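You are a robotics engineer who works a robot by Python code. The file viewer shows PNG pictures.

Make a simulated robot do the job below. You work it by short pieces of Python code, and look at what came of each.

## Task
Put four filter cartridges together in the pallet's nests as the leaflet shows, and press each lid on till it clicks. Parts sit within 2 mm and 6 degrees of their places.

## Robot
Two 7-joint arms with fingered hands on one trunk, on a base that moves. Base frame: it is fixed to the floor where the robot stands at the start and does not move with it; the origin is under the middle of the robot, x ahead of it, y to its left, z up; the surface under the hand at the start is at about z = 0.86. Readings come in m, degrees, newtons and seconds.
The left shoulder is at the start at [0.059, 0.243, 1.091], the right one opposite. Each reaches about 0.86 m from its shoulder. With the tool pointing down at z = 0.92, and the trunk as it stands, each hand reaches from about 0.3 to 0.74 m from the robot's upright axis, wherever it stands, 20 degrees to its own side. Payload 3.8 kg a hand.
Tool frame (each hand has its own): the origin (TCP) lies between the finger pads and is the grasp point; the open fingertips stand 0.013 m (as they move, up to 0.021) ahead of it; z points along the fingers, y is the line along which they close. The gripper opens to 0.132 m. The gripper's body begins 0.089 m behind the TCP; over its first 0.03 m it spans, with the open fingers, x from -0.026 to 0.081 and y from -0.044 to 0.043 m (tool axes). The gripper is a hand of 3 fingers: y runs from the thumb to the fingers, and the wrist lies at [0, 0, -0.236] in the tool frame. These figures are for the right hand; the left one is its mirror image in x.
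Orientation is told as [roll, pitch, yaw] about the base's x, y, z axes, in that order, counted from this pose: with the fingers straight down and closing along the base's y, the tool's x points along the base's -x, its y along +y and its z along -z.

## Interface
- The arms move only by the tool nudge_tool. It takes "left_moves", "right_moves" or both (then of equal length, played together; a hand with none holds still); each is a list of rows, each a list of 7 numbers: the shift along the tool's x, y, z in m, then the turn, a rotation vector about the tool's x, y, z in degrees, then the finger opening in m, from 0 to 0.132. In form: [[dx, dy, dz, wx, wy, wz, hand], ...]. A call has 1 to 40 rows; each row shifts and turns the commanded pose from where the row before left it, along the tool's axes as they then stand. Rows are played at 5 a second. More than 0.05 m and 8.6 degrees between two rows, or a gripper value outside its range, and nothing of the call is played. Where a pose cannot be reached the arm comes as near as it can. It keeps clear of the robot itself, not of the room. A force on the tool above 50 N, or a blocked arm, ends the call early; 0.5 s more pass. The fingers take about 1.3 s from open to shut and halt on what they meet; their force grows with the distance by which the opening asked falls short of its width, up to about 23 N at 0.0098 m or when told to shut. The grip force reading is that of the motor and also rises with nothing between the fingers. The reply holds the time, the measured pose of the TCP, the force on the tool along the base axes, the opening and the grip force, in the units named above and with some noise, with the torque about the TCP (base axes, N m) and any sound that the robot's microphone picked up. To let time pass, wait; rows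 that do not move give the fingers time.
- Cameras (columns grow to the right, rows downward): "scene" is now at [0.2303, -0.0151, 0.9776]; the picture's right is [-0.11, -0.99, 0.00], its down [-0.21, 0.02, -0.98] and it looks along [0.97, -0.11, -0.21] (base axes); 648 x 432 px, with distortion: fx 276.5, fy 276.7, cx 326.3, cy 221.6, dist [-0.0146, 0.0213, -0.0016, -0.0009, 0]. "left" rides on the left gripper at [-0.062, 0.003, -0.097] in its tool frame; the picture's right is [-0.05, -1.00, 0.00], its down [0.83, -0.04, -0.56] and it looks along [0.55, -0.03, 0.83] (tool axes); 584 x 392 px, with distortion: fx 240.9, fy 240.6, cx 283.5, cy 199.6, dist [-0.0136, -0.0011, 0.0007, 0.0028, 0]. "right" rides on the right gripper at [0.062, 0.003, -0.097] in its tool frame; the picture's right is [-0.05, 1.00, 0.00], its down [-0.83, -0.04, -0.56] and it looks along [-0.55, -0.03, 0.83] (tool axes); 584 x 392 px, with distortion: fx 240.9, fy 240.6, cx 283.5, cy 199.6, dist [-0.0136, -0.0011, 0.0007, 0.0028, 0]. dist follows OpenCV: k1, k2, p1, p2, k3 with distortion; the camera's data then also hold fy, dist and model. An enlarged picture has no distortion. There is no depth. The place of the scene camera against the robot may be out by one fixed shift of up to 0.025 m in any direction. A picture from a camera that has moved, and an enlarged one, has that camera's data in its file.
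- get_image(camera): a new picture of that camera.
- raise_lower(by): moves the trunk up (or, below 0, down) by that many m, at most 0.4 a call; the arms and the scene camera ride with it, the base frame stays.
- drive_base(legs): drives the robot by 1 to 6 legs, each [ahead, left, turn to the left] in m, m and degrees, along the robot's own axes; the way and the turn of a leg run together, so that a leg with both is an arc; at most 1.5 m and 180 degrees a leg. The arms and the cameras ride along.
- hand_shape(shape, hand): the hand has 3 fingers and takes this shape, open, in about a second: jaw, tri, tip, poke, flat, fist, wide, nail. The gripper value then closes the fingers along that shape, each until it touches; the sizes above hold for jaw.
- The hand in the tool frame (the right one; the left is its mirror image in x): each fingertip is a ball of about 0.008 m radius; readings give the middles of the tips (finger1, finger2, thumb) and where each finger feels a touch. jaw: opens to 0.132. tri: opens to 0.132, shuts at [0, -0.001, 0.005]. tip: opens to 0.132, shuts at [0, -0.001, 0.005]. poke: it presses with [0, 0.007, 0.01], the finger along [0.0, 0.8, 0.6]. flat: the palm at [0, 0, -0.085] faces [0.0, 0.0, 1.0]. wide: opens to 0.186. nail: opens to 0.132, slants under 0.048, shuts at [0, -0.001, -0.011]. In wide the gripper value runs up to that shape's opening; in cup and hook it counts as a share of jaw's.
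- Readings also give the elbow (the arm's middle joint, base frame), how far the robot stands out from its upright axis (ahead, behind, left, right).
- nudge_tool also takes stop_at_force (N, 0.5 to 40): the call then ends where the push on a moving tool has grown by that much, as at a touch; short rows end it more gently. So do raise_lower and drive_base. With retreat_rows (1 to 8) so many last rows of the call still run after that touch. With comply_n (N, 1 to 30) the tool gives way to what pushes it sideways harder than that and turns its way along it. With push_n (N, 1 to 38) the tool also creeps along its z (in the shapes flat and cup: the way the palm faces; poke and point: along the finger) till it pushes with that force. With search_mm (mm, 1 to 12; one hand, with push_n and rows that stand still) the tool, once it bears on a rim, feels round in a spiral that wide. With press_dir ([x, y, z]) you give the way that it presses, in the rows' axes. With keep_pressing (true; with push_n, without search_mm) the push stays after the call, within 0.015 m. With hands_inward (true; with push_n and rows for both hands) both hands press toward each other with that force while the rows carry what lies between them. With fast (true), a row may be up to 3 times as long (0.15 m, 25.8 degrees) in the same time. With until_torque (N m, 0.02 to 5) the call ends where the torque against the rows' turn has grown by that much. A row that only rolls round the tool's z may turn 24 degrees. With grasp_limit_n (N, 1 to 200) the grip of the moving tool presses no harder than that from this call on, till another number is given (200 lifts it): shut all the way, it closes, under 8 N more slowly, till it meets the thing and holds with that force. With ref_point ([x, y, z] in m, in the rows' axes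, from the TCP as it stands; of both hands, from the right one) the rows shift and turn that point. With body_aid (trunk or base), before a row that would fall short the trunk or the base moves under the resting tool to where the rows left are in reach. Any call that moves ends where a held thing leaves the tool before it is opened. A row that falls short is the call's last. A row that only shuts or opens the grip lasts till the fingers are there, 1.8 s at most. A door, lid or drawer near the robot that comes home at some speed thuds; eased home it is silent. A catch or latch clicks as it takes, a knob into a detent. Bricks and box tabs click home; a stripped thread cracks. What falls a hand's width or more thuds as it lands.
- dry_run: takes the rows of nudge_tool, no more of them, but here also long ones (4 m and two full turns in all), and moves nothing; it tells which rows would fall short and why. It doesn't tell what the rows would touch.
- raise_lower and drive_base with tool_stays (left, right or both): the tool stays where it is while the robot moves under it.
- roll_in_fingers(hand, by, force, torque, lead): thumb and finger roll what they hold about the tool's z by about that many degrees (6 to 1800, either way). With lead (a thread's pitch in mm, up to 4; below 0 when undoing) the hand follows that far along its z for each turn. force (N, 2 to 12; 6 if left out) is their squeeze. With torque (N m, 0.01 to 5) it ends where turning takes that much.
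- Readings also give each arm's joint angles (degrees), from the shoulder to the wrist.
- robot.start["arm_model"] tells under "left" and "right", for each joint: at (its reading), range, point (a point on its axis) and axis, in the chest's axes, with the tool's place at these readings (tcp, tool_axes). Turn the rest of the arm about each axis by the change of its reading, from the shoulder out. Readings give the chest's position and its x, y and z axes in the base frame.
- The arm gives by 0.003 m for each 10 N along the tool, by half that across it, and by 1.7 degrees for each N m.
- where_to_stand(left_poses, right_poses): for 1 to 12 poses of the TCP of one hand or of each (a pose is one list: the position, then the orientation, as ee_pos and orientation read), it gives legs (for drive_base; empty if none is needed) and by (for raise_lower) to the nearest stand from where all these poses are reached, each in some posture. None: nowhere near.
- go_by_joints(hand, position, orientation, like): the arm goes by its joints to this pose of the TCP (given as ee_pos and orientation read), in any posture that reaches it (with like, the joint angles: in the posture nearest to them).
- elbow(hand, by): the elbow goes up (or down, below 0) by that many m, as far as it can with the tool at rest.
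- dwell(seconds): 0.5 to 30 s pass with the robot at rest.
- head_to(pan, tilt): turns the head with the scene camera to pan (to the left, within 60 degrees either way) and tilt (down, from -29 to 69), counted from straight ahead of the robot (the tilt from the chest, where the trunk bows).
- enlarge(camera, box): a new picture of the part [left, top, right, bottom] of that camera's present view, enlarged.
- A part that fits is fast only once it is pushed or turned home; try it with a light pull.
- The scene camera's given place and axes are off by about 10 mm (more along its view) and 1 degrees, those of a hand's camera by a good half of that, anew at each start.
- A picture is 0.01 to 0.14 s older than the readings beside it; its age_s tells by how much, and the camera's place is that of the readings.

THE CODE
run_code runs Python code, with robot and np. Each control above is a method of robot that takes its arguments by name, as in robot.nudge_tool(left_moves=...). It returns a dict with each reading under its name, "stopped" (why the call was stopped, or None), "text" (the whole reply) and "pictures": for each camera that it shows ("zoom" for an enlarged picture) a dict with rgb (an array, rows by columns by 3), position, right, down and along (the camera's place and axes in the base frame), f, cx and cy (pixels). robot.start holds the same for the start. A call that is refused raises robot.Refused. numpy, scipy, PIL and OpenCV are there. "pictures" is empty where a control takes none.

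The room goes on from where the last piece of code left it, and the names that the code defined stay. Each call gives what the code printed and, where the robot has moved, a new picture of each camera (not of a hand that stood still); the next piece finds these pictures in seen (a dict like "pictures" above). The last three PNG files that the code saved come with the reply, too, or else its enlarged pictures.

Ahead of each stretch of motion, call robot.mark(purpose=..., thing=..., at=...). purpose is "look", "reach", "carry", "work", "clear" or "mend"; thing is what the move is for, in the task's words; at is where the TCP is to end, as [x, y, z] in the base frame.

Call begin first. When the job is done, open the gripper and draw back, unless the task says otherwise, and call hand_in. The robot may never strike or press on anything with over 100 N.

Request:
begin()

```text
The code runs in /workdir/runs/start0.
t: 0.0
left_ee_pos: [0.3895, 0.3956, 1.1124]
left_orientation: [-0.1, 0.0, 0.1]
left_contact_force: [-0.9, 1.3, -0.1]
left_torque: [0.03, 0.01, 0.02]
left_grip_width: 0.1319
left_finger_force: 0.2
left_shape: jaw
left_fingertips: [[-0.0124, 0.0742, 0.0048], [0.0123, 0.073, 0.0049], [0.0003, -0.0751, 0.0039]]
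left_joint angles: [19.6, 121.7, 27.6, 99.3, -55.8, 103.7, -61.9]
left_elbow: [0.1271, 0.5095, 1.2598]
right_ee_pos: [0.4393, 0.0069, 1.0691]
right_orientation: [-0.1, -0.1, 0.0]
right_contact_force: [-0.3, -0.2, 0.0]
right_torque: [-0.01, -0.01, -0.02]
right_grip_width: 0.1321
right_finger_force: 0.0
right_shape: jaw
right_fingertips: [[0.0124, 0.0735, 0.0046], [-0.0121, 0.074, 0.0043], [0.0002, -0.0746, 0.0034]]
right_joint angles: [119.4, 35.2, -50.5, 91.9, 100.7, -115.2, -2.9]
right_elbow: [0.3971, -0.2558, 1.1755]
trunk travel left (down, up): [-0.4, 0.082]
robot x, y, heading: [-0.0019, -0.0003, -0.1]
stands out: [0.487, 0.28, 0.586, 0.325]
chest position: [0.0344, -0.0008, 1.1002]
chest axes: [[0.9148, 0.0, -0.4039], [0.0, 1.0, 0.0], [0.4039, 0.0, 0.9148]]
head pan, tilt: [-6.5, 12.2]
at 0 s; pictures: scene, right, left
```

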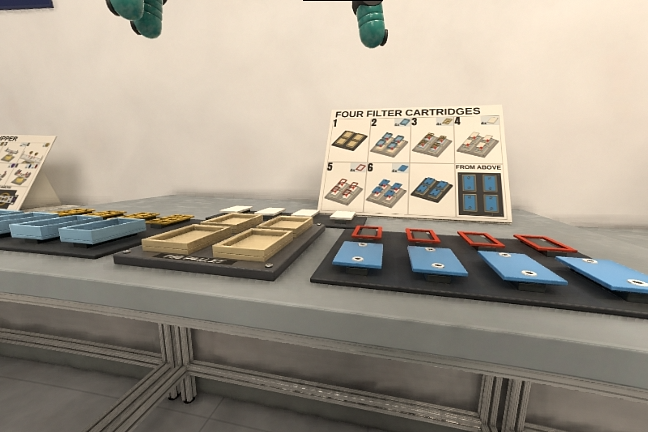

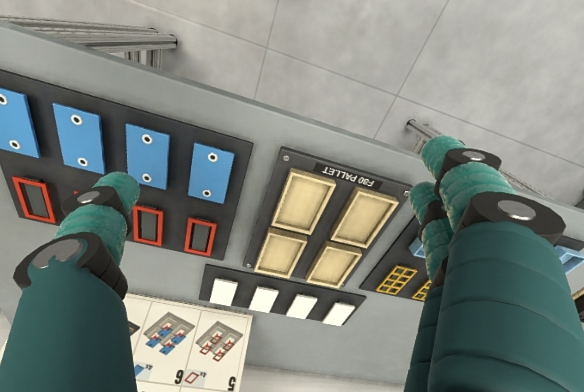

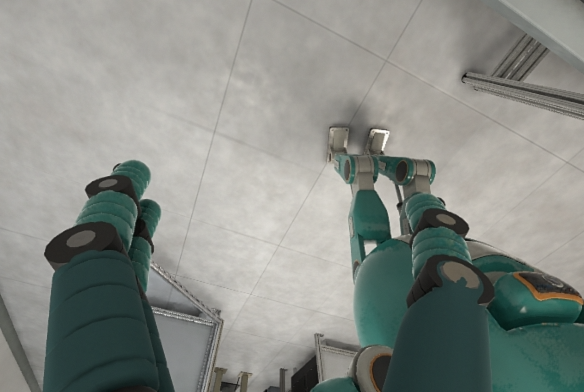

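```python
from PIL import Image
import cv2
print(robot.start.keys())
for k,v in robot.start['pictures'].items():
    print(k,{a:(b if a!='rgb' else b.shape) for a,b in v.items()})
r=robot.enlarge(camera='scene',box=[315,100,515,225])
z=r['pictures']['zoom']; print(z['rgb'].shape)
Image.fromarray(z['rgb']).save('leaf.png')
r=robot.enlarge(camera='scene',box=[320,112,420,168])
Image.fromarray(r['pictures']['zoom']['rgb']).save('leaf1.png')
r=robot.enlarge(camera='scene',box=[408,108,508,168])
Image.fromarray(r['pictures']['zoom']['rgb']).save('leaf2.png')
```

```text
dict_keys(['stopped', 'text', 't', 'left_ee_pos', 'left_orientation', 'left_contact_force', 'left_torque', 'left_grip_width', 'left_finger_force', 'left_shape', 'left_fingertips', 'left_joint angles', 'left_elbow', 'right_ee_pos', 'right_orientation', 'right_contact_force', 'right_torque', 'right_grip_width', 'right_finger_force', 'right_shape', 'right_fingertips', 'right_joint angles', 'right_elbow', 'trunk travel left (down, up)', 'robot x, y, heading', 'stands out', 'chest position', 'chest axes', 'head pan, tilt', 'pictures', 'arm_model'])
scene {'position': array([ 0.2303, -0.0151,  0.9776]), 'right': array([-0.1134, -0.9935,  0.    ]), 'down': array([-0.2104,  0.024 , -0.9773]), 'along': array([ 0.971 , -0.1108, -0.2118]), 'f': 276.5, 'cx': 326.3, 'cy': 221.6, 'fy': 276.7, 'dist': array([-0.0146,  0.0213, -0.0016, -0.0009,  0.    ]), 'model': 'radial', 'age_s': 0.116, 'rgb': (432, 648, 3)}
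right {'position': array([0.3746, 0.0085, 1.1672]), 'right': array([ 0.0516,  0.9987, -0.001 ]), 'down': array([ 0.8296, -0.0423,  0.5568]), 'along': array([ 0.556 , -0.0296, -0.8307]), 'f': 240.9, 'cx': 283.5, 'cy': 199.6, 'fy': 240.6, 'dist': array([-0.0136, -0.0011,  0.0007,  0.0028,  0.    ]), 'model': 'radial', 'age_s': 0.119, 'rgb': (392, 584, 3)}
left {'position': array([0.4518, 0.4003, 1.2088]), 'right': array([ 5.200e-02, -9.986e-01,  6.000e-04]), 'down': array([-0.8302, -0.0429,  0.5557]), 'along': array([-0.555 , -0.0294, -0.8314]), 'f': 240.9, 'cx': 283.5, 'cy': 199.6, 'fy': 240.6, 'dist': array([-0.0136, -0.0011,  0.0007,  0.0028,  0.    ]), 'model': 'radial', 'age_s': 0.128, 'rgb': (392, 584, 3)}
(436, 648, 3)
at 0 s; pictures: leaf.png, leaf1.png, leaf2.png
```

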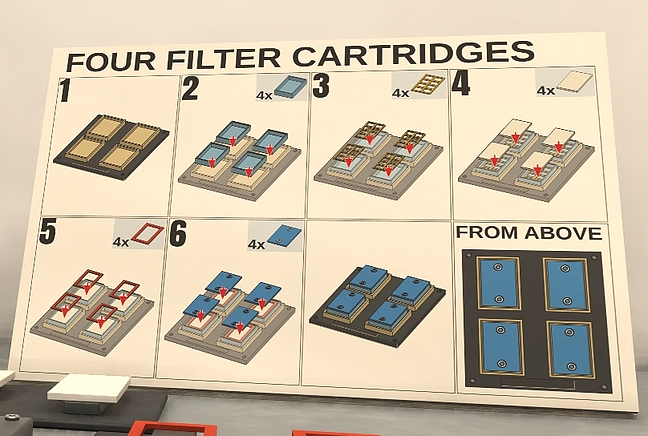

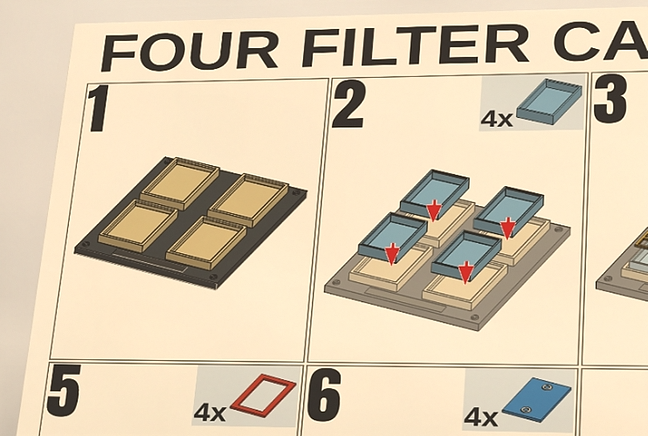

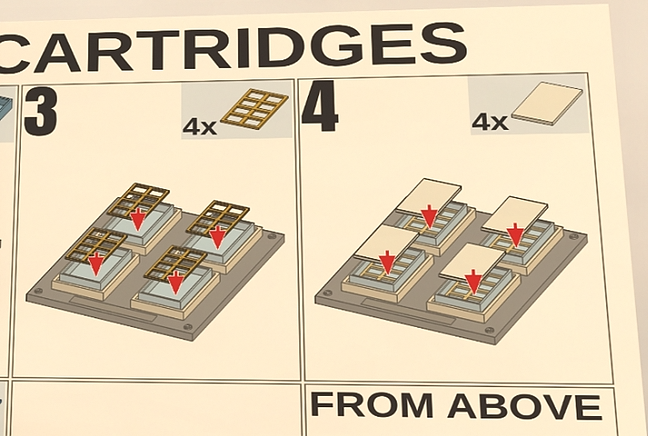

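```python
def zoom(cam,box,name=None):
    r=robot.enlarge(camera=cam,box=box)
    z=r['pictures']['zoom']
    if name: Image.fromarray(z['rgb']).save(name)
    return z
z=zoom('scene',[318,158,418,218],'a.png')
z=zoom('scene',[408,158,513,224],'b.png')
z=zoom('scene',[0,125,90,220],'c.png')
```

```text
at 0 s; pictures: a.png, b.png, c.png
```

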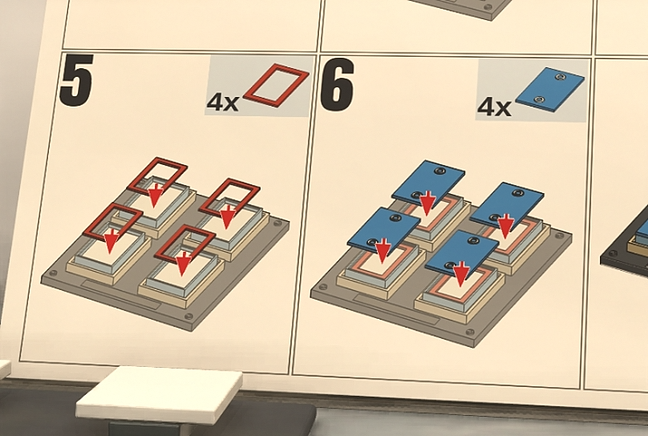

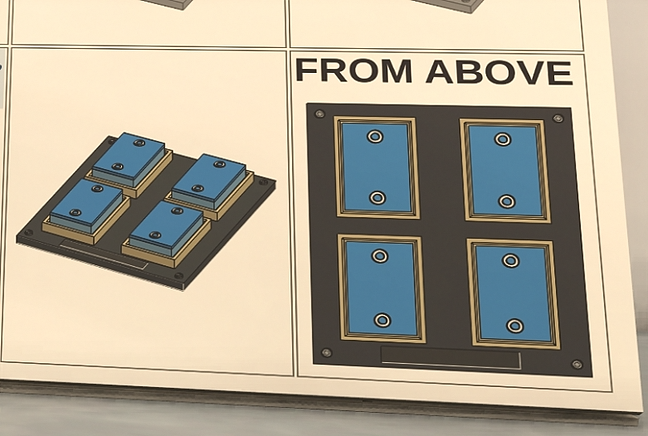

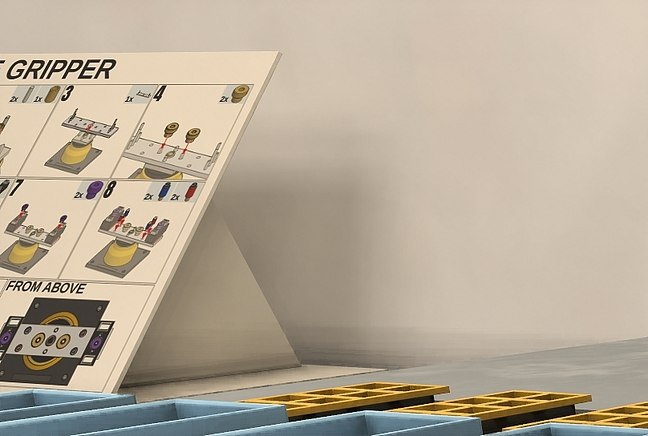

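```python
z=zoom('scene',[100,190,340,300],'a.png')
z=zoom('scene',[0,190,200,280],'b.png')
z=zoom('scene',[310,200,648,340],'c.png')
```

```text
at 0 s; pictures: a.png, b.png, c.png
```

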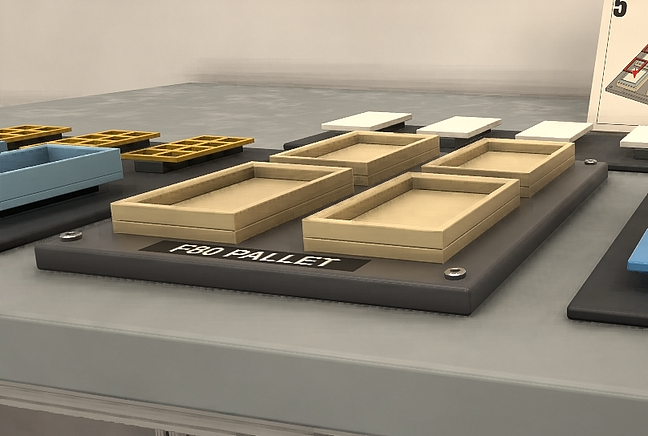

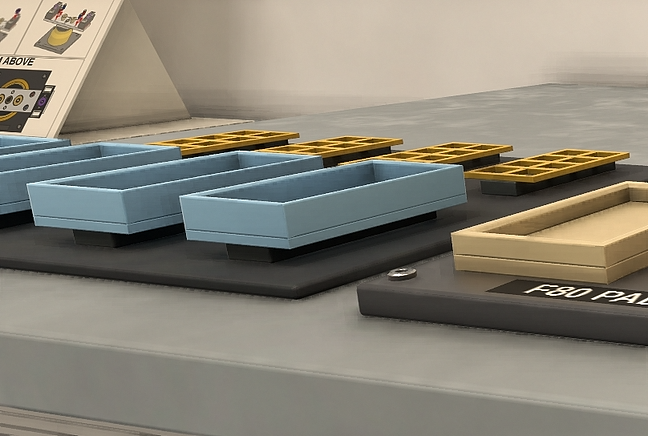

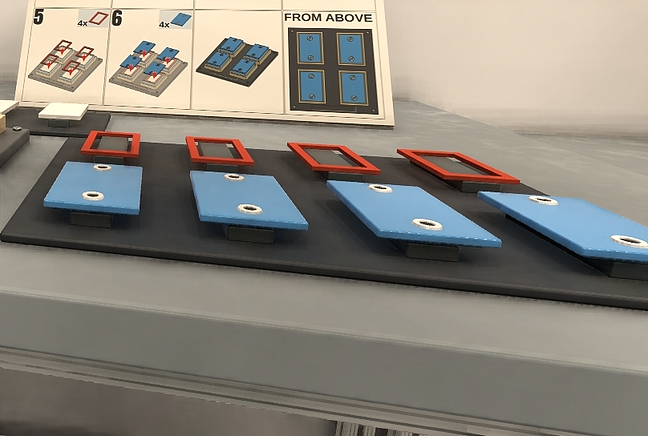

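```python
z=zoom('right',[190,130,430,330],'a.png')
z=zoom('right',[0,70,270,270],'b.png')
z=zoom('right',[350,190,584,350],'c.png')
```

```text
at 0 s; pictures: a.png, b.png, c.png
```

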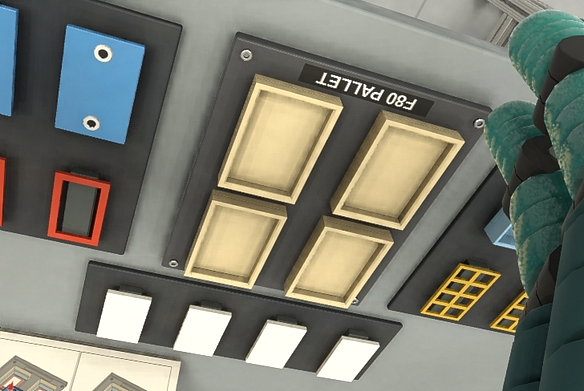

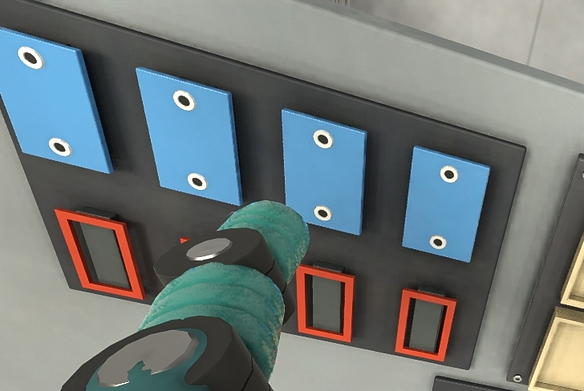

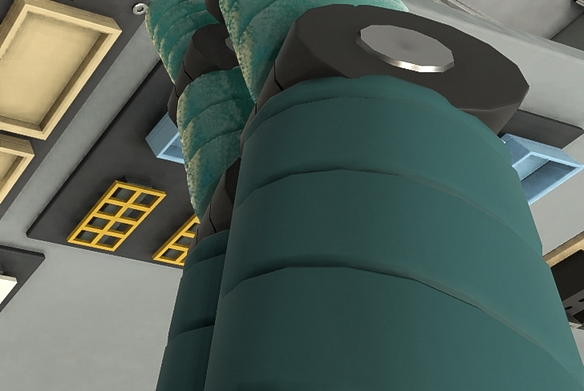

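```python
import numpy as np, cv2, pickle
from scipy.spatial.transform import Rotation as Rot
from scipy.optimize import least_squares
np.set_printoptions(precision=4,suppress=True,linewidth=160)
def camR(p): return np.array([p['right'],p['down'],p['along']],float)
def Kof(p):
    return np.array([[p['f'],0,p['cx']],[0,p.get('fy',p['f']),p['cy']],[0,0,1.]])
def Dof(p):
    d=p.get('dist',None)
    return np.zeros(5) if d is None else np.array(d,float)
def ray(p,uv):
    n=cv2.undistortPoints(np.array([[uv]],float),Kof(p),Dof(p))[0,0]
    d=camR(p).T@np.array([n[0],n[1],1.]); return d/np.linalg.norm(d)
def onplane(p,uv,z):
    d=ray(p,uv); o=np.array(p['position']); return o+d*(z-o[2])/d[2]
def tri(obs):
    A=np.zeros((3,3));b=np.zeros(3)
    for p,uv in obs:
        d=ray(p,uv);M=np.eye(3)-np.outer(d,d);A+=M;b+=M@np.array(p['position'])
    X=np.linalg.solve(A,b)
    return X,[np.linalg.norm(np.cross(X-p['position'],ray(p,uv))) for p,uv in obs]
S0=robot.start['pictures']['scene'];R0=robot.start['pictures']['right']
z=zoom('right',[190,130,430,330]);print({a:b for a,b in z.items() if a!='rgb'},z['rgb'].shape)
zR=z
zS=zoom('scene',[100,190,340,300]);print({a:b for a,b in zS.items() if a!='rgb'})
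# screws
for a,b in [((455,271),(246,55)),((70,235),(479,123)),((590,161),(173,264))]:
    print(tri([(zS,a),(zR,b)]))
print(robot.start['arm_model'])
```

```text
{'position': array([0.3746, 0.0085, 1.1672]), 'right': array([ 0.0516,  0.9987, -0.001 ]), 'down': array([ 0.8296, -0.0423,  0.5568]), 'along': array([ 0.556 , -0.0296, -0.8307]), 'f': 467.8, 'cx': 241.1, 'cy': 136.0, 'age_s': 0.119} (391, 584, 3)
{'position': array([ 0.2303, -0.0151,  0.9776]), 'right': array([-0.1134, -0.9935,  0.    ]), 'down': array([-0.2104,  0.024 , -0.9773]), 'along': array([ 0.971 , -0.1108, -0.2118]), 'f': 747.9, 'cx': 610.8, 'cy': 154.4, 'age_s': 0.116}
(array([0.5043, 0.009 , 0.8744]), [np.float64(0.00431326609390662), np.float64(0.0043132660939065905)])
(array([0.5669, 0.1791, 0.8738]), [np.float64(0.004524149852679878), np.float64(0.004524149852679995)])
(array([ 0.7121, -0.0644,  0.8703]), [np.float64(0.008438861944889723), np.float64(0.00843886194488972)])
{'left': {'at': [19.59, 121.66, 27.61, 99.3, -55.77, 103.65, -61.92], 'range': [[-66.0, 170.0], [-23.0, 147.0], [-147.0, 147.0], [2.0, 144.0], [-164.0, 164.0], [-115.0, 115.0], [-172.0, 172.0]], 'point': [[0.02, 0.1739, 0.0], [0.0268, 0.2426, 0.0011], [0.0187, 0.3253, 0.0506], [0.0201, 0.5088, 0.1852], [0.0865, 0.4887, 0.2568], [0.2259, 0.3961, 0.3706], [0.2482, 0.3961, 0.3203]], 'axis': [[0.0, -0.9553, -0.2955], [0.9421, -0.0991, 0.3203], [0.0838, -0.8555, -0.5111], [0.7242, 0.4045, -0.5584], [-0.689, 0.4573, -0.5623], [0.4305, 0.8823, 0.1901], [-0.404, 0.0, 0.9148]], 'slides': [False, False, False, False, False, False, False], 'tcp': [0.3214, 0.3961, 0.1544], 'tool_axes': [[-0.9148, -0.0001, -0.404], [-0.0001, 1.0, 0.0], [0.404, 0.0, -0.9148]]}, 'right': {'at': [119.36, 35.23, -50.5, 91.9, 100.71, -115.16, -2.88], 'range': [[-66.0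, 170.0], [-23.0, 147.0], [-147.0, 147.0], [2.0, 144.0], [-164.0, 164.0], [-115.0, 115.0], [-172.0, 172.0]], 'point': [[0.02, -0.1739, 0.0], [0.0378, -0.2339, 0.029], [0.1179, -0.2492, 0.081], [0.3019, -0.2583, 0.2147], [0.3138, -0.176, 0.2697], [0.2873, 0.007, 0.352], [0.3096, 0.007, 0.3018]], 'axis': [[0.0, -0.9553, 0.2955], [0.4903, -0.2576, -0.8326], [0.8287, -0.158, 0.5369], [-0.55, -0.4076, 0.7289], [-0.131, 0.9041, 0.4067], [0.9127, -0.0502, 0.4056], [0.4061, -0.0004, -0.9138]], 'slides': [False, False, False, False, False, False, False], 'tcp': [0.3833, 0.0069, 0.1361], 'tool_axes': [[-0.9138, -0.0001, -0.4061], [0.0001, 1.0, -0.0004], [0.4061, -0.0004, -0.9138]]}}
at 0 s; pictures: 014_zoom.png, 015_zoom.png
```

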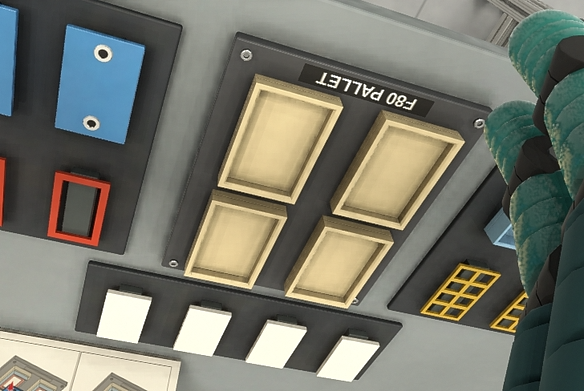

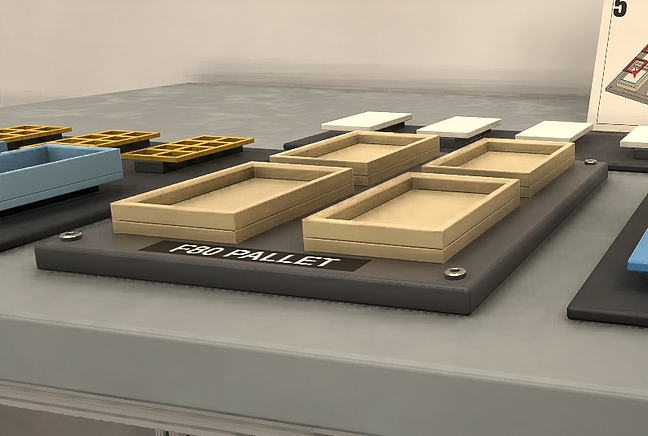

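```python
def proj(p,X):
    X=np.asarray(X,float).reshape(-1,3)
    c=(X-np.array(p['position']))@camR(p).T
    x=c[:,0]/c[:,2];y=c[:,1]/c[:,2];k1,k2,p1,p2,k3=Dof(p)
    r2=x*x+y*y;ra=1+k1*r2+k2*r2*r2+k3*r2**3
    xd=x*ra+2*p1*x*y+p2*(r2+2*x*x);yd=y*ra+p1*(r2+2*y*y)+2*p2*x*y
    K=Kof(p);uv=np.stack([K[0,0]*xd+K[0,2],K[1,1]*yd+K[1,2]],1)
    uv[c[:,2]<=0.005]=-1e4
    return uv
def ortho(p,c,yaw,z,w,h,res,grid=None):
    # picture up = direction yaw, picture right = -left
    a=np.radians(yaw);ex=np.array([np.cos(a),np.sin(a),0]);ey=np.array([-np.sin(a),np.cos(a),0])
    W=int(w/res);H=int(h/res)
    jj,ii=np.meshgrid(np.arange(W),np.arange(H))
    X=np.array([c[0],c[1],z])+(-(ii-H/2)*res)[...,None]*ex+(-(jj-W/2)*res)[...,None]*ey
    uv=proj(p,X.reshape(-1,3)).reshape(H,W,2).astype(np.float32)
    im=cv2.remap(p['rgb'],uv[...,0],uv[...,1],cv2.INTER_CUBIC)
    if grid:
        for k in range(-20,21):
            j=int(W/2-k*grid/res);i=int(H/2-k*grid/res)
            if 0<=j<W: cv2.line(im,(j,0),(j,8),(255,255,0),1);cv2.putText(im,'%d'%round(k*grid*1000),(j-10,20),0,0.35,(255,255,0))
            if 0<=i<H: cv2.line(im,(0,i),(8,i),(255,255,0),1);cv2.putText(im,'%d'%round(k*grid*1000),(10,i+3),0,0.35,(255,255,0))
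    return im
Image.fromarray(ortho(R0,(0.64,0.035),-20,0.882,1.1,0.55,0.001,0.05)).save('a.png')
Image.fromarray(ortho(S0,(0.64,0.035),-20,0.882,1.1,0.55,0.001,0.05)).save('b.png')
```

```text
at 0 s; pictures: a.png, b.png
```

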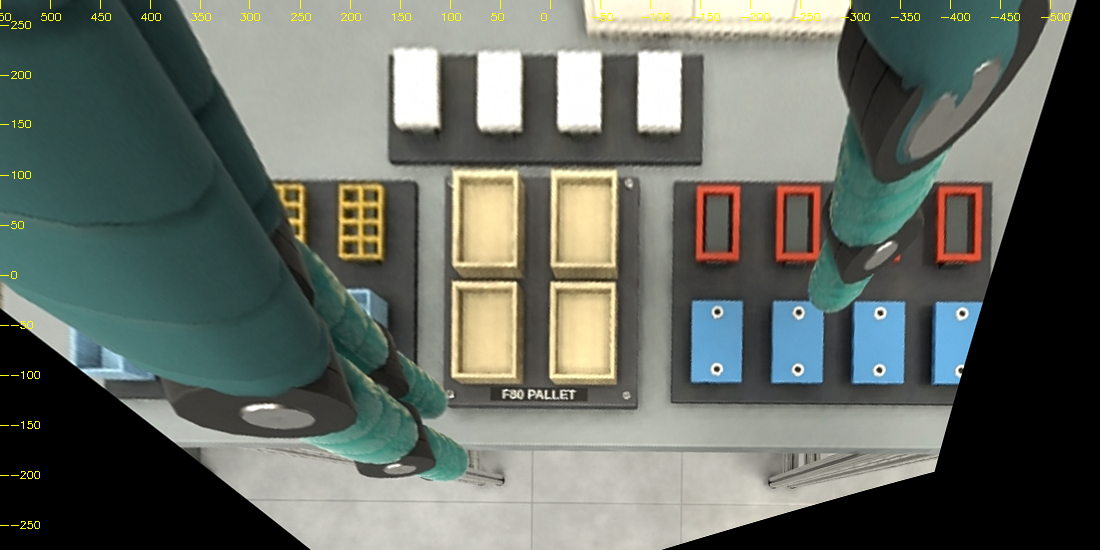

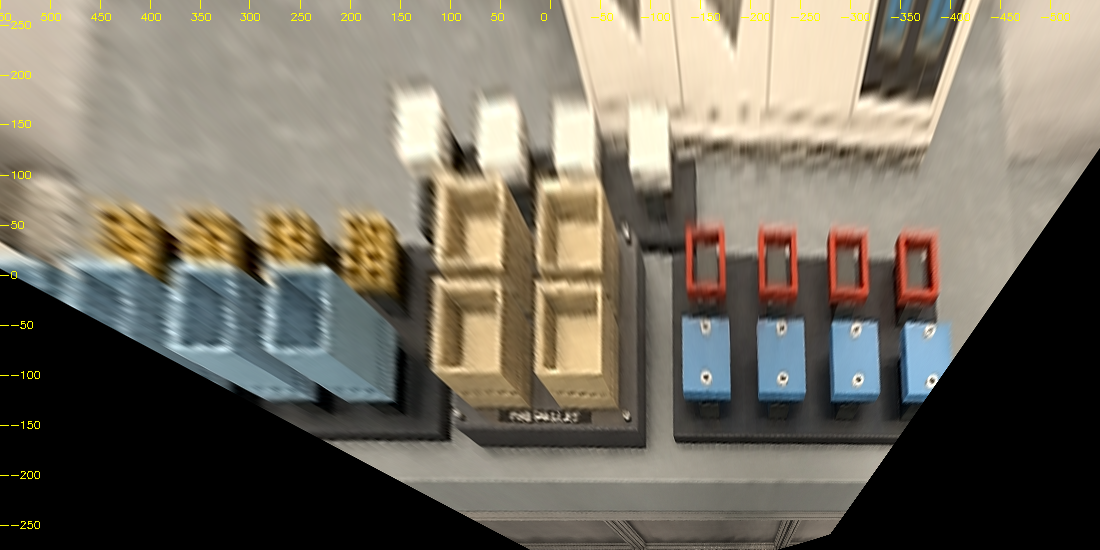

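```python
TY=-20.0
TO=np.array([0.64,0.035,0])
def Rz(a): return Rot.from_euler('z',a,degrees=True).as_matrix()
def T2B(u,v,z): return TO+Rz(TY)@np.array([u,v,z])
def B2T(X): return (np.asarray(X)-TO)@Rz(TY)
L=[(-.06,.43),(.052,.43),(-.06,.19),(-.055,-.034),(.055,-.034),(.055,.063)]
Rr=[(-.066,-.409),(.052,-.409),(.187,.133),(.187,-.109),(-.055,.063),(-.055,-.034)]
lp=[list(T2B(u,v,z))+[0,0,TY] for u,v in L for z in (0.885,0.96)]
rp=[list(T2B(u,v,z))+[0,0,TY] for u,v in Rr for z in (0.885,0.96)]
r=robot.where_to_stand(left_poses=lp,right_poses=rp);print(r['text'])
AM=robot.start['arm_model']
def fk(side,q):
    m=AM[side];R=np.eye(3);t=np.zeros(3);pts=[]
    for i in range(7):
        ax=np.array(m['axis'][i]);ax/=np.linalg.norm(ax);p=np.array(m['point'][i])
        pts.append(R@p+t)
        Ri=Rot.from_rotvec(ax*np.radians(q[i]-m['at'][i])).as_matrix()
        t=R@(p-Ri@p)+t;R=R@Ri
    return R@np.array(m['tcp'])+t,R@np.array(m['tool_axes']).T,pts
C0=np.array(robot.start['chest position']);CA=np.array(robot.start['chest axes']).T
for s in ('left','right'):
    p,R,pts=fk(s,AM[s]['at']);print(C0+CA@p,CA@R,[C0+CA@x for x in pts])
```

```text
legs: None
by: None
[0.3908 0.3953 1.1116] [[-1.     -0.0001  0.0001]
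 [-0.0001  1.      0.    ]
 [-0.0001  0.     -1.    ]] [array([0.0527, 0.1731, 1.0921]), array([0.0594, 0.2418, 1.0904]), array([0.0719, 0.3245, 1.1389]), array([0.1276, 0.508 , 1.2615]), array([0.2173, 0.4879, 1.3002]), array([0.3907, 0.3953, 1.348 ]), array([0.3908, 0.3953, 1.293 ])]
[0.44   0.0061 1.0699] [[-1.     -0.0001  0.0024]
 [-0.0001  1.     -0.0004]
 [-0.0024 -0.0004 -1.    ]] [array([ 0.0527, -0.1747,  1.0921]), array([ 0.0807, -0.2347,  1.1115]), array([ 0.175 , -0.25  ,  1.1267]), array([ 0.3973, -0.2591,  1.1747]), array([ 0.4304, -0.1768,  1.2202]), array([0.4394, 0.0062, 1.3062]), array([0.4395, 0.0062, 1.2512])]
at 0 s; pictures: scene
```

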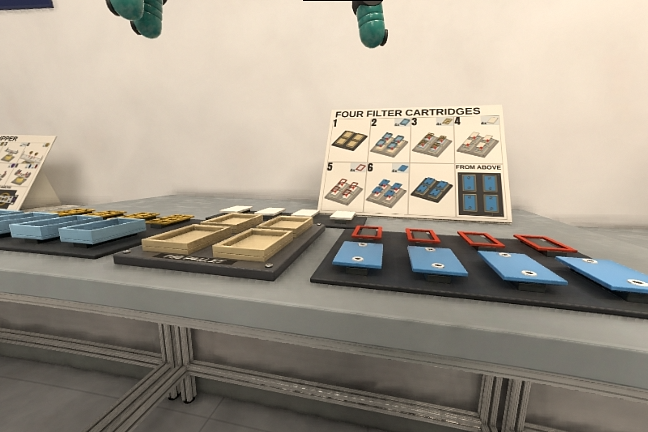

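```python
R00=np.diag([-1.,1,-1])
def oriR(o): return Rot.from_euler('xyz',o,degrees=True).as_matrix()@R00
def ik(side,p,R,q0,C=C0,A=CA,w=1e-4):
    pc=A.T@(np.asarray(p)-C);Rc=A.T@R
    rg=np.array(AM[side]['range']);mid=rg.mean(1);hw=(rg[:,1]-rg[:,0])/2
    def f(q):
        pp,RR,_=fk(side,q)
        return np.r_[pp-pc,0.3*Rot.from_matrix(RR@Rc.T).as_rotvec(),w*10*((q-mid)/hw)**3]
    s=least_squares(f,np.clip(q0,rg[:,0]+.01,rg[:,1]-.01),bounds=(rg[:,0],rg[:,1]),x_scale=50,max_nfev=60)
    return s.x,np.linalg.norm(f(s.x)[:6])
import time;t0=time.time()
for ru in (-0.42,-0.47,-0.52):
    print('stand',ru)
    for side,P in (('left',L),('right',Rr)):
        for u,v in P:
            q,e=ik(side,[u-ru,v-0.015,0.885],R00,np.array(AM[side]['at']))
            print(side,u,v,np.round(q),round(e,4))
print(time.time()-t0)
for nm,kw in (('L',dict(left_poses=lp)),('R',dict(right_poses=rp)),('nests',dict(left_poses=lp[6:],right_poses=rp[8:]))):
    print(nm,robot.where_to_stand(**kw)['text'])
```

```text
stand -0.42
left -0.06 0.43 [-15. 102.  36. 121. -81.  82. -56.] 0.0
left 0.052 0.43 [-30. 130.  37.  95. -62.  65. -70.] 0.0
left -0.06 0.19 [-38. 143.  64. 128. -74.  63. -15.] 0.0
left -0.055 -0.034 [-56. 147.  90. 130. -80.  60.  -3.] 0.1469
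left 0.055 -0.034 [-59. 147.  90. 118. -80.  60. -15.] 0.17
left 0.055 0.063 [-61. 147.  90. 114. -80.  67. -20.] 0.0987
right -0.066 -0.409 [-16. 100.  39. 121.  98. -84. -57.] 0.0
right 0.052 -0.409 [ 76.  95. -52. 102.  97. -85. -62.] 0.0
right 0.187 0.133 [121.  -3. -64.  11.  80. -91. -51.] 0.0084
right 0.187 -0.109 [110.  46. -76.  71.  94. -89. -41.] 0.0
right -0.055 0.063 [123.  34. -85. 111.  98. -79.  12.] 0.0
right -0.055 -0.034 [119.  51. -85. 125.  97. -79.   8.] 0.0
stand -0.47
left -0.06 0.43 [ -9. 119.  21. 111. -70.  68. -62.] 0.0
left 0.052 0.43 [-41. 138.  45.  81. -57.  66. -76.] 0.0
left -0.06 0.19 [-41. 147.  65. 117. -71.  64. -23.] 0.0
left -0.055 -0.034 [-58. 147.  90. 124. -80.  60.  -8.] 0.1551
left 0.055 -0.034 [-60. 147.  90. 113. -81.  58. -20.] 0.1863
left 0.055 0.063 [-62. 147.  90. 108. -80.  66. -25.] 0.1177
right -0.066 -0.409 [ 55. 108. -37. 116. 102. -77. -60.] 0.0
right 0.052 -0.409 [ 86.  87. -60.  90.  96. -88. -66.] 0.0
right 0.187 0.133 [120.  -2. -59.  11.  75. -87. -53.] 0.0415
right 0.187 -0.109 [111.  37. -74.  50.  91. -91. -53.] 0.0
right -0.055 0.063 [122.  34. -85. 102.  99. -80.   3.] 0.0
right -0.055 -0.034 [116.  51. -82. 115.  97. -82.  -1.] 0.0
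stand -0.52
left -0.06 0.43 [-27. 128.  35.  98. -63.  65. -68.] 0.0
left 0.052 0.43 [-51. 146.  53.  63. -53.  70. -83.] 0.0
left -0.06 0.19 [-63. 147.  90. 106. -80.  77. -28.] 0.0059
left -0.055 -0.034 [-59. 147.  90. 119. -80.  60. -14.] 0.1672
left 0.055 -0.034 [-61. 147.  90. 109. -81.  57. -24.] 0.2057
left 0.055 0.063 [-62. 147.  90. 103. -80.  64. -30.] 0.1401
right -0.066 -0.409 [ 74.  99. -52. 106.  99. -83. -61.] 0.0
right 0.052 -0.409 [ 98.  80. -73.  76.  98. -86. -72.] 0.0
right 0.187 0.133 [120.   1. -66.  11.  82. -82. -55.] 0.0755
right 0.187 -0.109 [114.  19. -61.  11.  77. -91. -74.] 0.0103
right -0.055 0.063 [121.  33. -85.  91. 100. -81.  -7.] 0.0
right -0.055 -0.034 [116.  49. -83. 104.  98. -82. -10.] 0.0
3.893482208251953
L legs: [[0.225, 0.075, 0.0], [0.0, 0.0, -30.0]]
by: 0.0
R legs: [[0.3, 0.225, 0.0]]
by: -0.1
nests legs: [[0.225, 0.15, 0.0], [0.0, 0.0, -30.0]]
by: -0.1
at 0 s; pictures: scene
```

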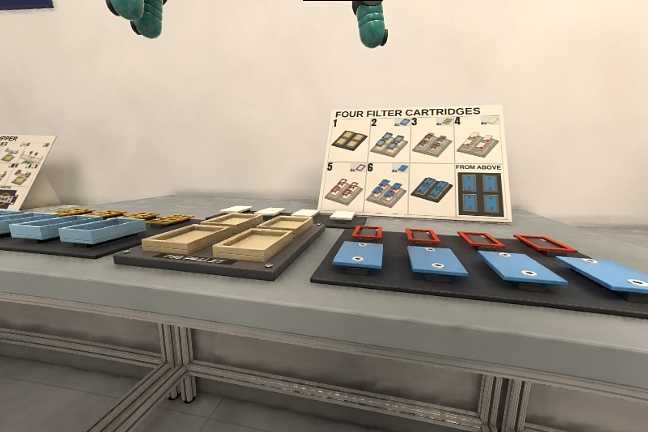

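```python
L=[(-.06,.43),(.052,.43),(-.06,.19),(-.055,-.034),(.055,-.034),(.055,.063),(-.055,.063),(.187,.133),(.187,.051)]
Rr=[(-.066,-.409),(.052,-.409),(.187,-.029),(.187,-.109),(-.055,.063),(.055,.063),(-.055,-.034),(.187,.051),(.187,.133)]
seed={'left':np.array([110,46,-76,71,-86,89,-41.]),'right':np.array([110,46,-76,71,94,-89,-41.])}
for ru in (-0.44,):
  for zz in (0.885,0.97):
    print('stand',ru,zz)
    for side,P in (('left',L),('right',Rr)):
        for u,v in P:
            q,e=ik(side,[u-ru,v-0.015,zz],R00,seed[side])
            _,_,pts=fk(side,q)
            print(side,u,v,np.round(q),round(e,4),C0+CA@pts[3])
print(T2B(-0.44,0.015,0))
lp=[list(T2B(u,v,0.89))+[0,0,TY] for u,v in L]
rp=[list(T2B(u,v,0.89))+[0,0,TY] for u,v in Rr[:7]]
print(robot.where_to_stand(left_poses=lp,right_poses=rp)['text'])
```

```text
stand -0.44 0.885
left -0.06 0.43 [ 34. 116. -20. 120. -73.  70. -60.] 0.0 [0.1226 0.5333 1.2172]
left 0.052 0.43 [ 99.  94. -79.  99. -79.  80. -63.] 0.0 [0.2164 0.5224 1.1658]
left -0.06 0.19 [113.  76. -84. 132. -84.  79.  -9.] 0.0 [0.3036 0.4591 1.1754]
left -0.055 -0.034 [125.  34. -88. 107. -80.  77.   8.] 0.0 [0.3959 0.243  1.1852]
left 0.055 -0.034 [124.  31. -90.  84. -76.  79. -14.] 0.0 [0.3985 0.2292 1.1735]
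left 0.055 0.063 [120.  48. -90.  97. -79.  78. -16.] 0.0 [0.3855 0.3208 1.1765]
left -0.055 0.063 [121.  52. -87. 121. -82.  77.   4.] 0.0 [0.3773 0.3403 1.1845]
left 0.187 0.133 [118.  43. -91.  64. -75.  82. -46.] 0.0 [0.3938 0.3018 1.1569]
left 0.187 0.051 [120.  31. -91.  53. -74.  83. -44.] 0.0 [0.402  0.2309 1.1508]
right -0.066 -0.409 [ 53. 116. -39. 121. 106. -70. -61.] 0.0 [ 0.1139 -0.5377  1.2155]
right 0.052 -0.409 [ 95.  94. -75.  98. 100. -81. -64.] 0.0 [ 0.2137 -0.5261  1.1615]
right 0.187 -0.029 [116.  32. -83.  54.  99. -86. -43.] 0.0 [ 0.4035 -0.2423  1.1353]
right 0.187 -0.109 [114.  44. -84.  64. 100. -85. -46.] 0.0 [ 0.3941 -0.3106  1.1416]
right -0.055 0.063 [122.  34. -85. 107.  99. -79.   8.] 0.0 [ 0.3985 -0.2464  1.1724]
right 0.055 0.063 [120.  31. -85.  84. 100. -82. -13.] 0.0 [ 0.4012 -0.2337  1.1571]
right -0.055 -0.034 [119.  51. -85. 121.  97. -79.   5.] 0.0 [ 0.3789 -0.3429  1.1762]
right 0.187 0.051 [118.  15. -79.  34.  95. -89. -46.] 0.0 [ 0.3931 -0.1505  1.1224]
right 0.187 0.133 [122.  -2. -80.  11.  97. -88. -52.] 0.0215 [ 0.3526 -0.059   1.1168]
stand -0.44 0.97
left -0.06 0.43 [ 56. 118. -29. 118. -66.  83. -62.] 0.0 [0.1052 0.5302 1.2316]
left 0.052 0.43 [113.  95. -82.  96. -75.  91. -64.] 0.0 [0.2115 0.5178 1.1932]
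left -0.06 0.19 [123.  79. -80. 129. -70.  86. -13.] 0.0 [0.2875 0.4593 1.2162]
left -0.055 -0.034 [133.  37. -83. 105. -69.  83.   4.] 0.0 [0.3804 0.2488 1.2345]
left 0.055 -0.034 [132.  33. -88.  81. -68.  85. -16.] 0.0 [0.3851 0.2287 1.2232]
left 0.055 0.063 [129.  50. -88.  95. -70.  85. -19.] 0.0 [0.3717 0.3199 1.2247]
left -0.055 0.063 [130.  55. -82. 119. -70.  83.   1.] 0.0 [0.3599 0.3449 1.2322]
left 0.187 0.133 [127.  44. -93.  60. -69.  88. -49.] 0.0 [0.3851 0.2938 1.2042]
left 0.187 0.051 [128.  31. -93.  49. -68.  89. -46.] 0.0 [0.3927 0.2217 1.1979]
right -0.066 -0.409 [ 66. 119. -39. 118. 114. -83. -63.] 0.0 [ 0.0966 -0.5332  1.2309]
right 0.052 -0.409 [110.  96. -79.  95. 105. -92. -66.] 0.0 [ 0.2095 -0.5211  1.1903]
right 0.187 -0.029 [125.  32. -84.  50. 105. -93. -45.] 0.0 [ 0.3964 -0.2332  1.1837]
right 0.187 -0.109 [123.  45. -86.  61. 106. -92. -48.] 0.0 [ 0.3875 -0.3024  1.19  ]
right -0.055 0.063 [130.  37. -79. 105. 109. -85.   5.] 0.0 [ 0.3853 -0.2507  1.2213]
right 0.055 0.063 [129.  33. -83.  81. 108. -88. -15.] 0.0 [ 0.3904 -0.2322  1.207 ]
right -0.055 -0.034 [127.  54. -80. 119. 109. -85.   1.] 0.0 [ 0.3634 -0.3468  1.2232]
right 0.187 0.051 [126.  14. -79.  27.  99. -97. -50.] 0.0 [ 0.3831 -0.1327  1.1673]
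right 0.187 0.133 [129.   0. -70.  11.  91. -95. -52.] 0.0267 [ 0.3496 -0.0604  1.1606]
[0.2317 0.1996 0.    ]
legs: [[0.3, 0.15, 0.0], [0.0, 0.0, -30.0]]
by: -0.2
at 0 s; pictures: scene
```

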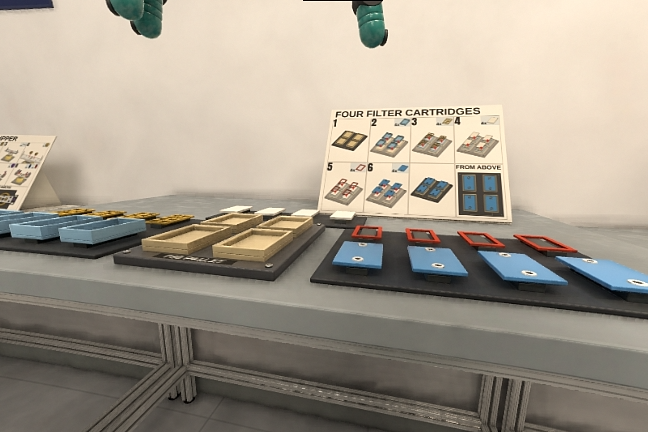

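```python
print('other leaflet',B2T(onplane(S0,(18,211),0.86)),B2T(onplane(S0,(60,204),0.86)))
tgt=T2B(-0.46,0.015,0)[:2]-np.array(robot.start['robot x, y, heading'][:2])
th=np.radians(-19.9)
al=(Rz(-np.degrees(th)/2)[:2,:2]@tgt)/(np.sin(th/2)/(th/2))
print(al)
robot.mark(purpose='reach',thing='housings and pallet',at=[float(x) for x in T2B(-0.07,0.41,1.11)])
r=robot.drive_base(legs=[[float(al[0]),float(al[1]),-19.9]])
print(r['text'])
last=r
```

```text
other leaflet [0.099  0.6752 0.86  ] [0.2067 0.714  0.86  ]
[0.1767 0.2419]
t: 2.8
left_ee_pos: [0.7144, 0.4438, 1.1131]
left_orientation: [-0.1, -0.1, -20.1]
left_contact_force: [-0.2, -1.4, 0.0]
left_torque: [0.01, -0.03, -0.03]
left_grip_width: 0.1319
left_finger_force: 0.1
left_shape: jaw
left_fingertips: [[-0.0124, 0.0742, 0.0048], [0.0123, 0.073, 0.0049], [0.0003, -0.0751, 0.0039]]
left_joint angles: [19.6, 121.7, 27.6, 99.3, -55.8, 103.7, -61.9]
left_elbow: [0.5057, 0.6414, 1.2623]
right_ee_pos: [0.6272, 0.0619, 1.0718]
right_orientation: [0.0, -0.2, -20.0]
right_contact_force: [0.8, 0.5, 0.0]
right_torque: [-0.01, -0.01, 0.0]
right_grip_width: 0.1321
right_finger_force: 0.0
right_shape: jaw
right_fingertips: [[0.0124, 0.0735, 0.0046], [-0.0121, 0.074, 0.0043], [0.0002, -0.0746, 0.0034]]
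right_joint angles: [119.4, 35.2, -50.5, 91.9, 100.7, -115.2, -2.9]
right_elbow: [0.4965, -0.1733, 1.1744]
trunk travel left (down, up): [-0.4, 0.082]
robot x, y, heading: [0.2093, 0.2034, -20.0]
stands out: [0.487, 0.28, 0.585, 0.326]
chest position: [0.2441, 0.1924, 1.1011]
chest axes: [[0.8596, -0.3135, -0.4035], [0.3429, 0.9394, 0.0004], [0.3789, -0.1387, 0.915]]
head pan, tilt: [-6.5, 12.2]
at 3 s; pictures: scene, right, left
```

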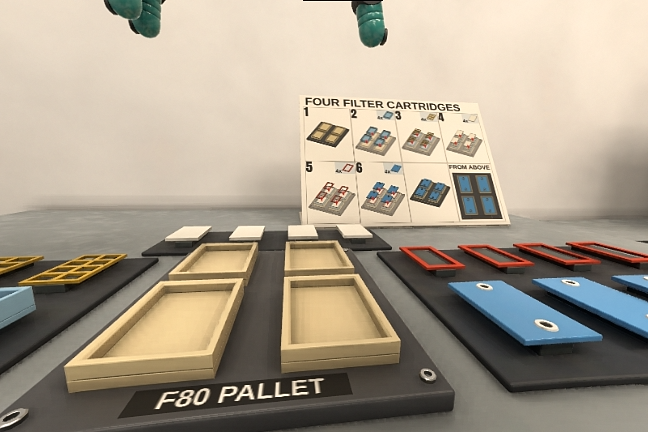

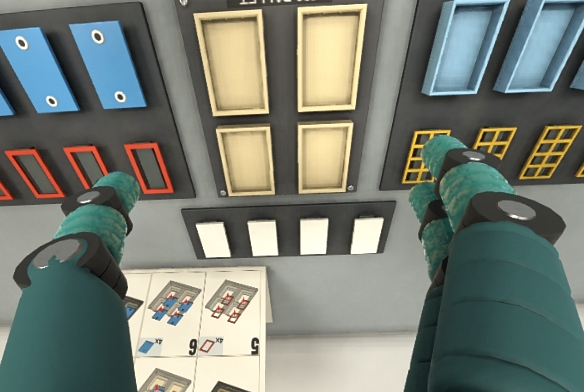

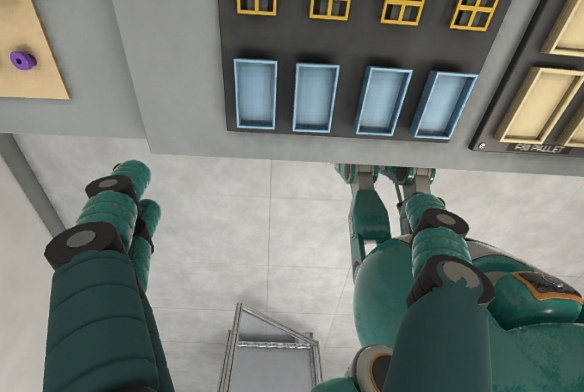

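```python
z=zoom('left',[345,55,490,150],'a.png')
z=zoom('scene',[440,265,620,365],'b.png')
z=zoom('scene',[270,260,420,390],'c.png')
```

```text
at 3 s; pictures: a.png, b.png, c.png
```

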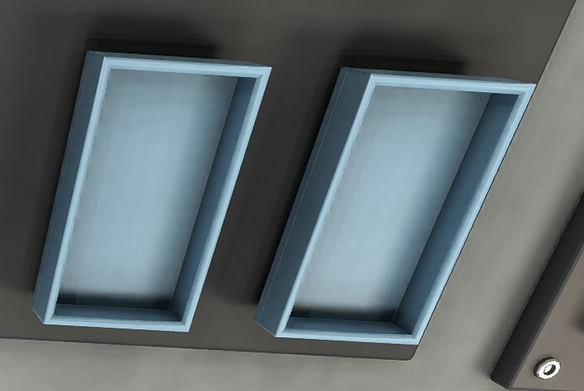

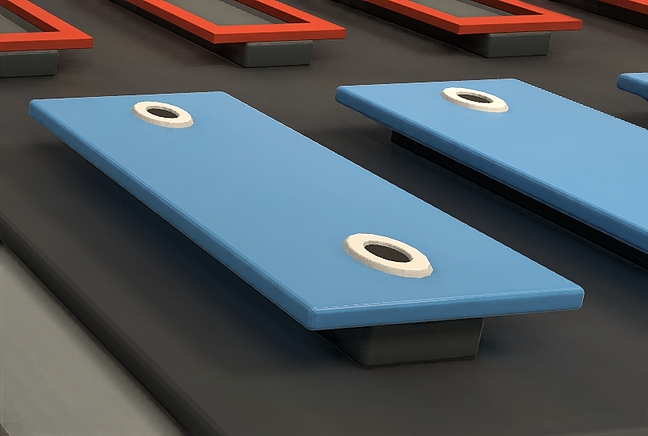

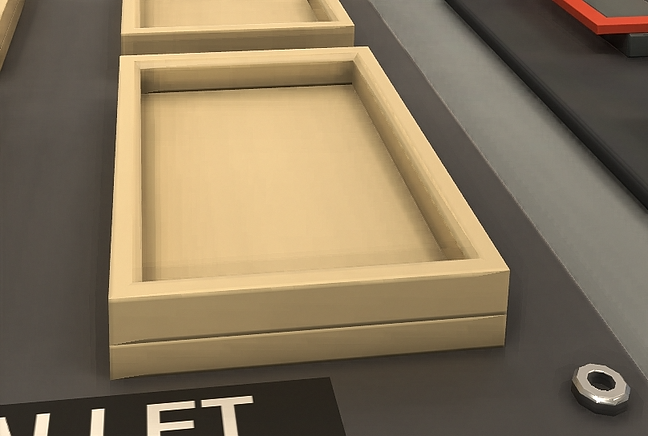

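```python
z=zoom('scene',[0,240,140,340],'a.png')
z=zoom('scene',[390,225,540,290],'b.png')
z=zoom('scene',[275,205,385,275],'c.png')
```

```text
at 3 s; pictures: a.png, b.png, c.png
```

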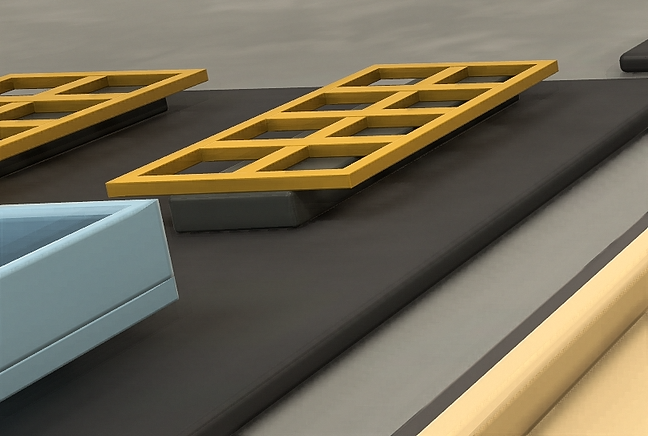

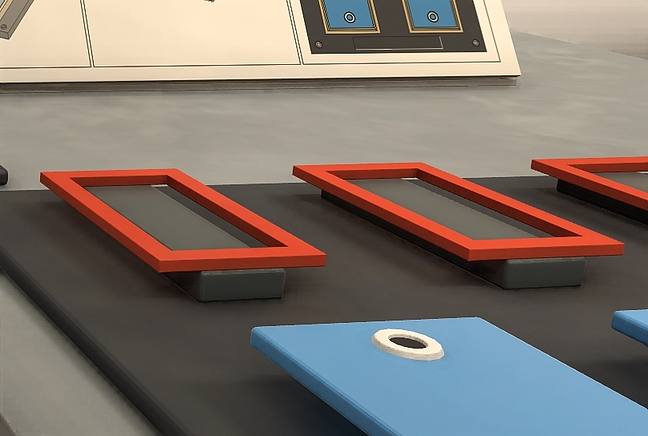

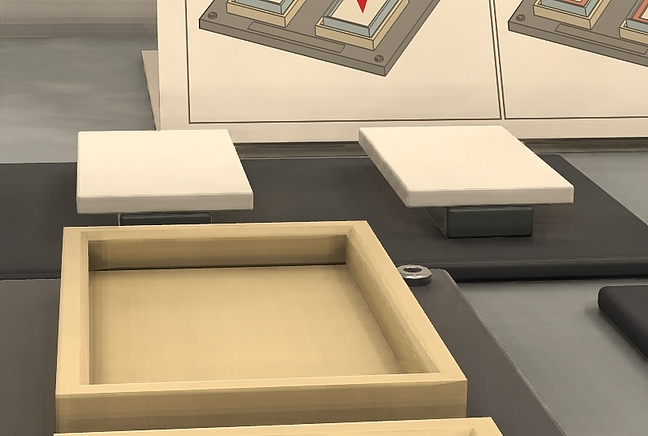

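```python
z=zoom('scene',[348,105,448,165],'a.png')
z=zoom('scene',[303,158,403,222],'b.png')
z=zoom('scene',[403,158,505,226],'c.png')
```

```text
at 3 s; pictures: a.png, b.png, c.png
```

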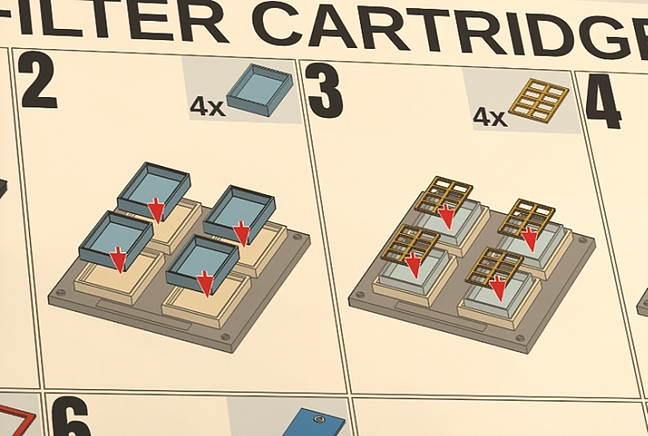

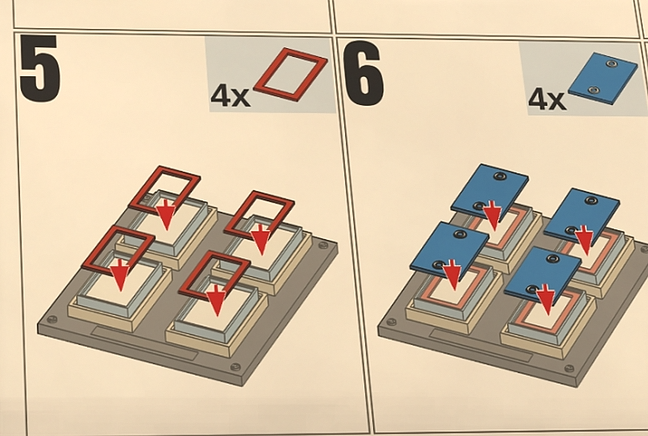

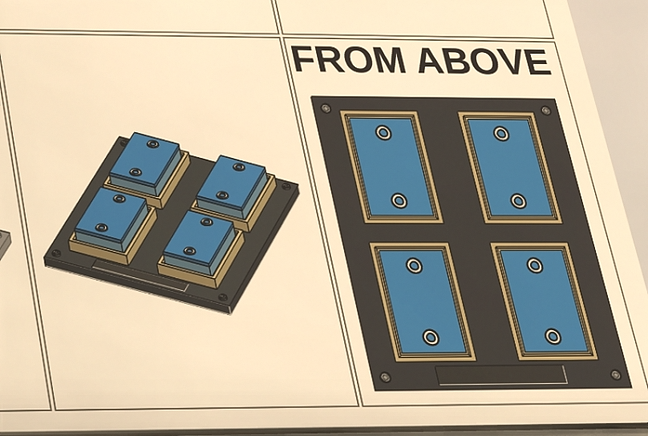

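```python
t0=time.time()
for i in range(6):
    r=robot.get_image(camera='right')
    p=r['pictures']['right']
    print([k for k in r.keys()][:8] if i==0 else '',r.get('right_ee_pos'),r.get('right_orientation'),p['position'],p['along'],p['right'],r.get('t'))
print(time.time()-t0)
print(r['text'])
for i in range(3):
    r=robot.enlarge(camera='left',box=[345,55,490,150]);p=r['pictures']['zoom'];print(p['position'],p['along'],p['right'],p['f'],p['cx'],p['cy'])
print(time.time()-t0)
print(r['text'])
print({k:v['position'] for k,v in seen.items()})
print({k:v['position'] for k,v in last['pictures'].items()})
```

```text
['stopped', 'text', 'taken', 'pictures'] None None [0.5691 0.0846 1.1683] [ 0.5124 -0.2176 -0.8307] [0.3915 0.9202 0.0004] None
 None None [0.5691 0.0846 1.1683] [ 0.5124 -0.2176 -0.8307] [0.3915 0.9202 0.0004] None
 None None [0.5691 0.0846 1.1683] [ 0.5124 -0.2176 -0.8307] [0.3915 0.9202 0.0004] None
 None None [0.5691 0.0846 1.1683] [ 0.5124 -0.2176 -0.8307] [0.3915 0.9202 0.0004] None
 None None [0.5691 0.0846 1.1683] [ 0.5124 -0.2176 -0.8307] [0.3915 0.9202 0.0004] None
 None None [0.5691 0.0846 1.1683] [ 0.5124 -0.2176 -0.8307] [0.3915 0.9202 0.0004] None
2.727595567703247
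taken
[0.7745 0.4253 1.21  ] [-0.5294  0.1653 -0.8321] [-0.2945 -0.9556 -0.0025] 957.5 -244.2 586.2
[0.7745 0.4253 1.21  ] [-0.5294  0.1653 -0.8321] [-0.2945 -0.9556 -0.0025] 957.5 -244.2 586.2
[0.7745 0.4253 1.21  ] [-0.5294  0.1653 -0.8321] [-0.2945 -0.9556 -0.0025] 957.5 -244.2 586.2
3.512000560760498
3.97 times; it has an f, cx and cy of its own
{'scene': array([0.4238, 0.1117, 0.9778]), 'right': array([0.5691, 0.0846, 1.1683]), 'left': array([0.7745, 0.4253, 1.21  ])}
{}
at 3 s; pictures: 041_zoom.png, 042_zoom.png, 043_zoom.png
```

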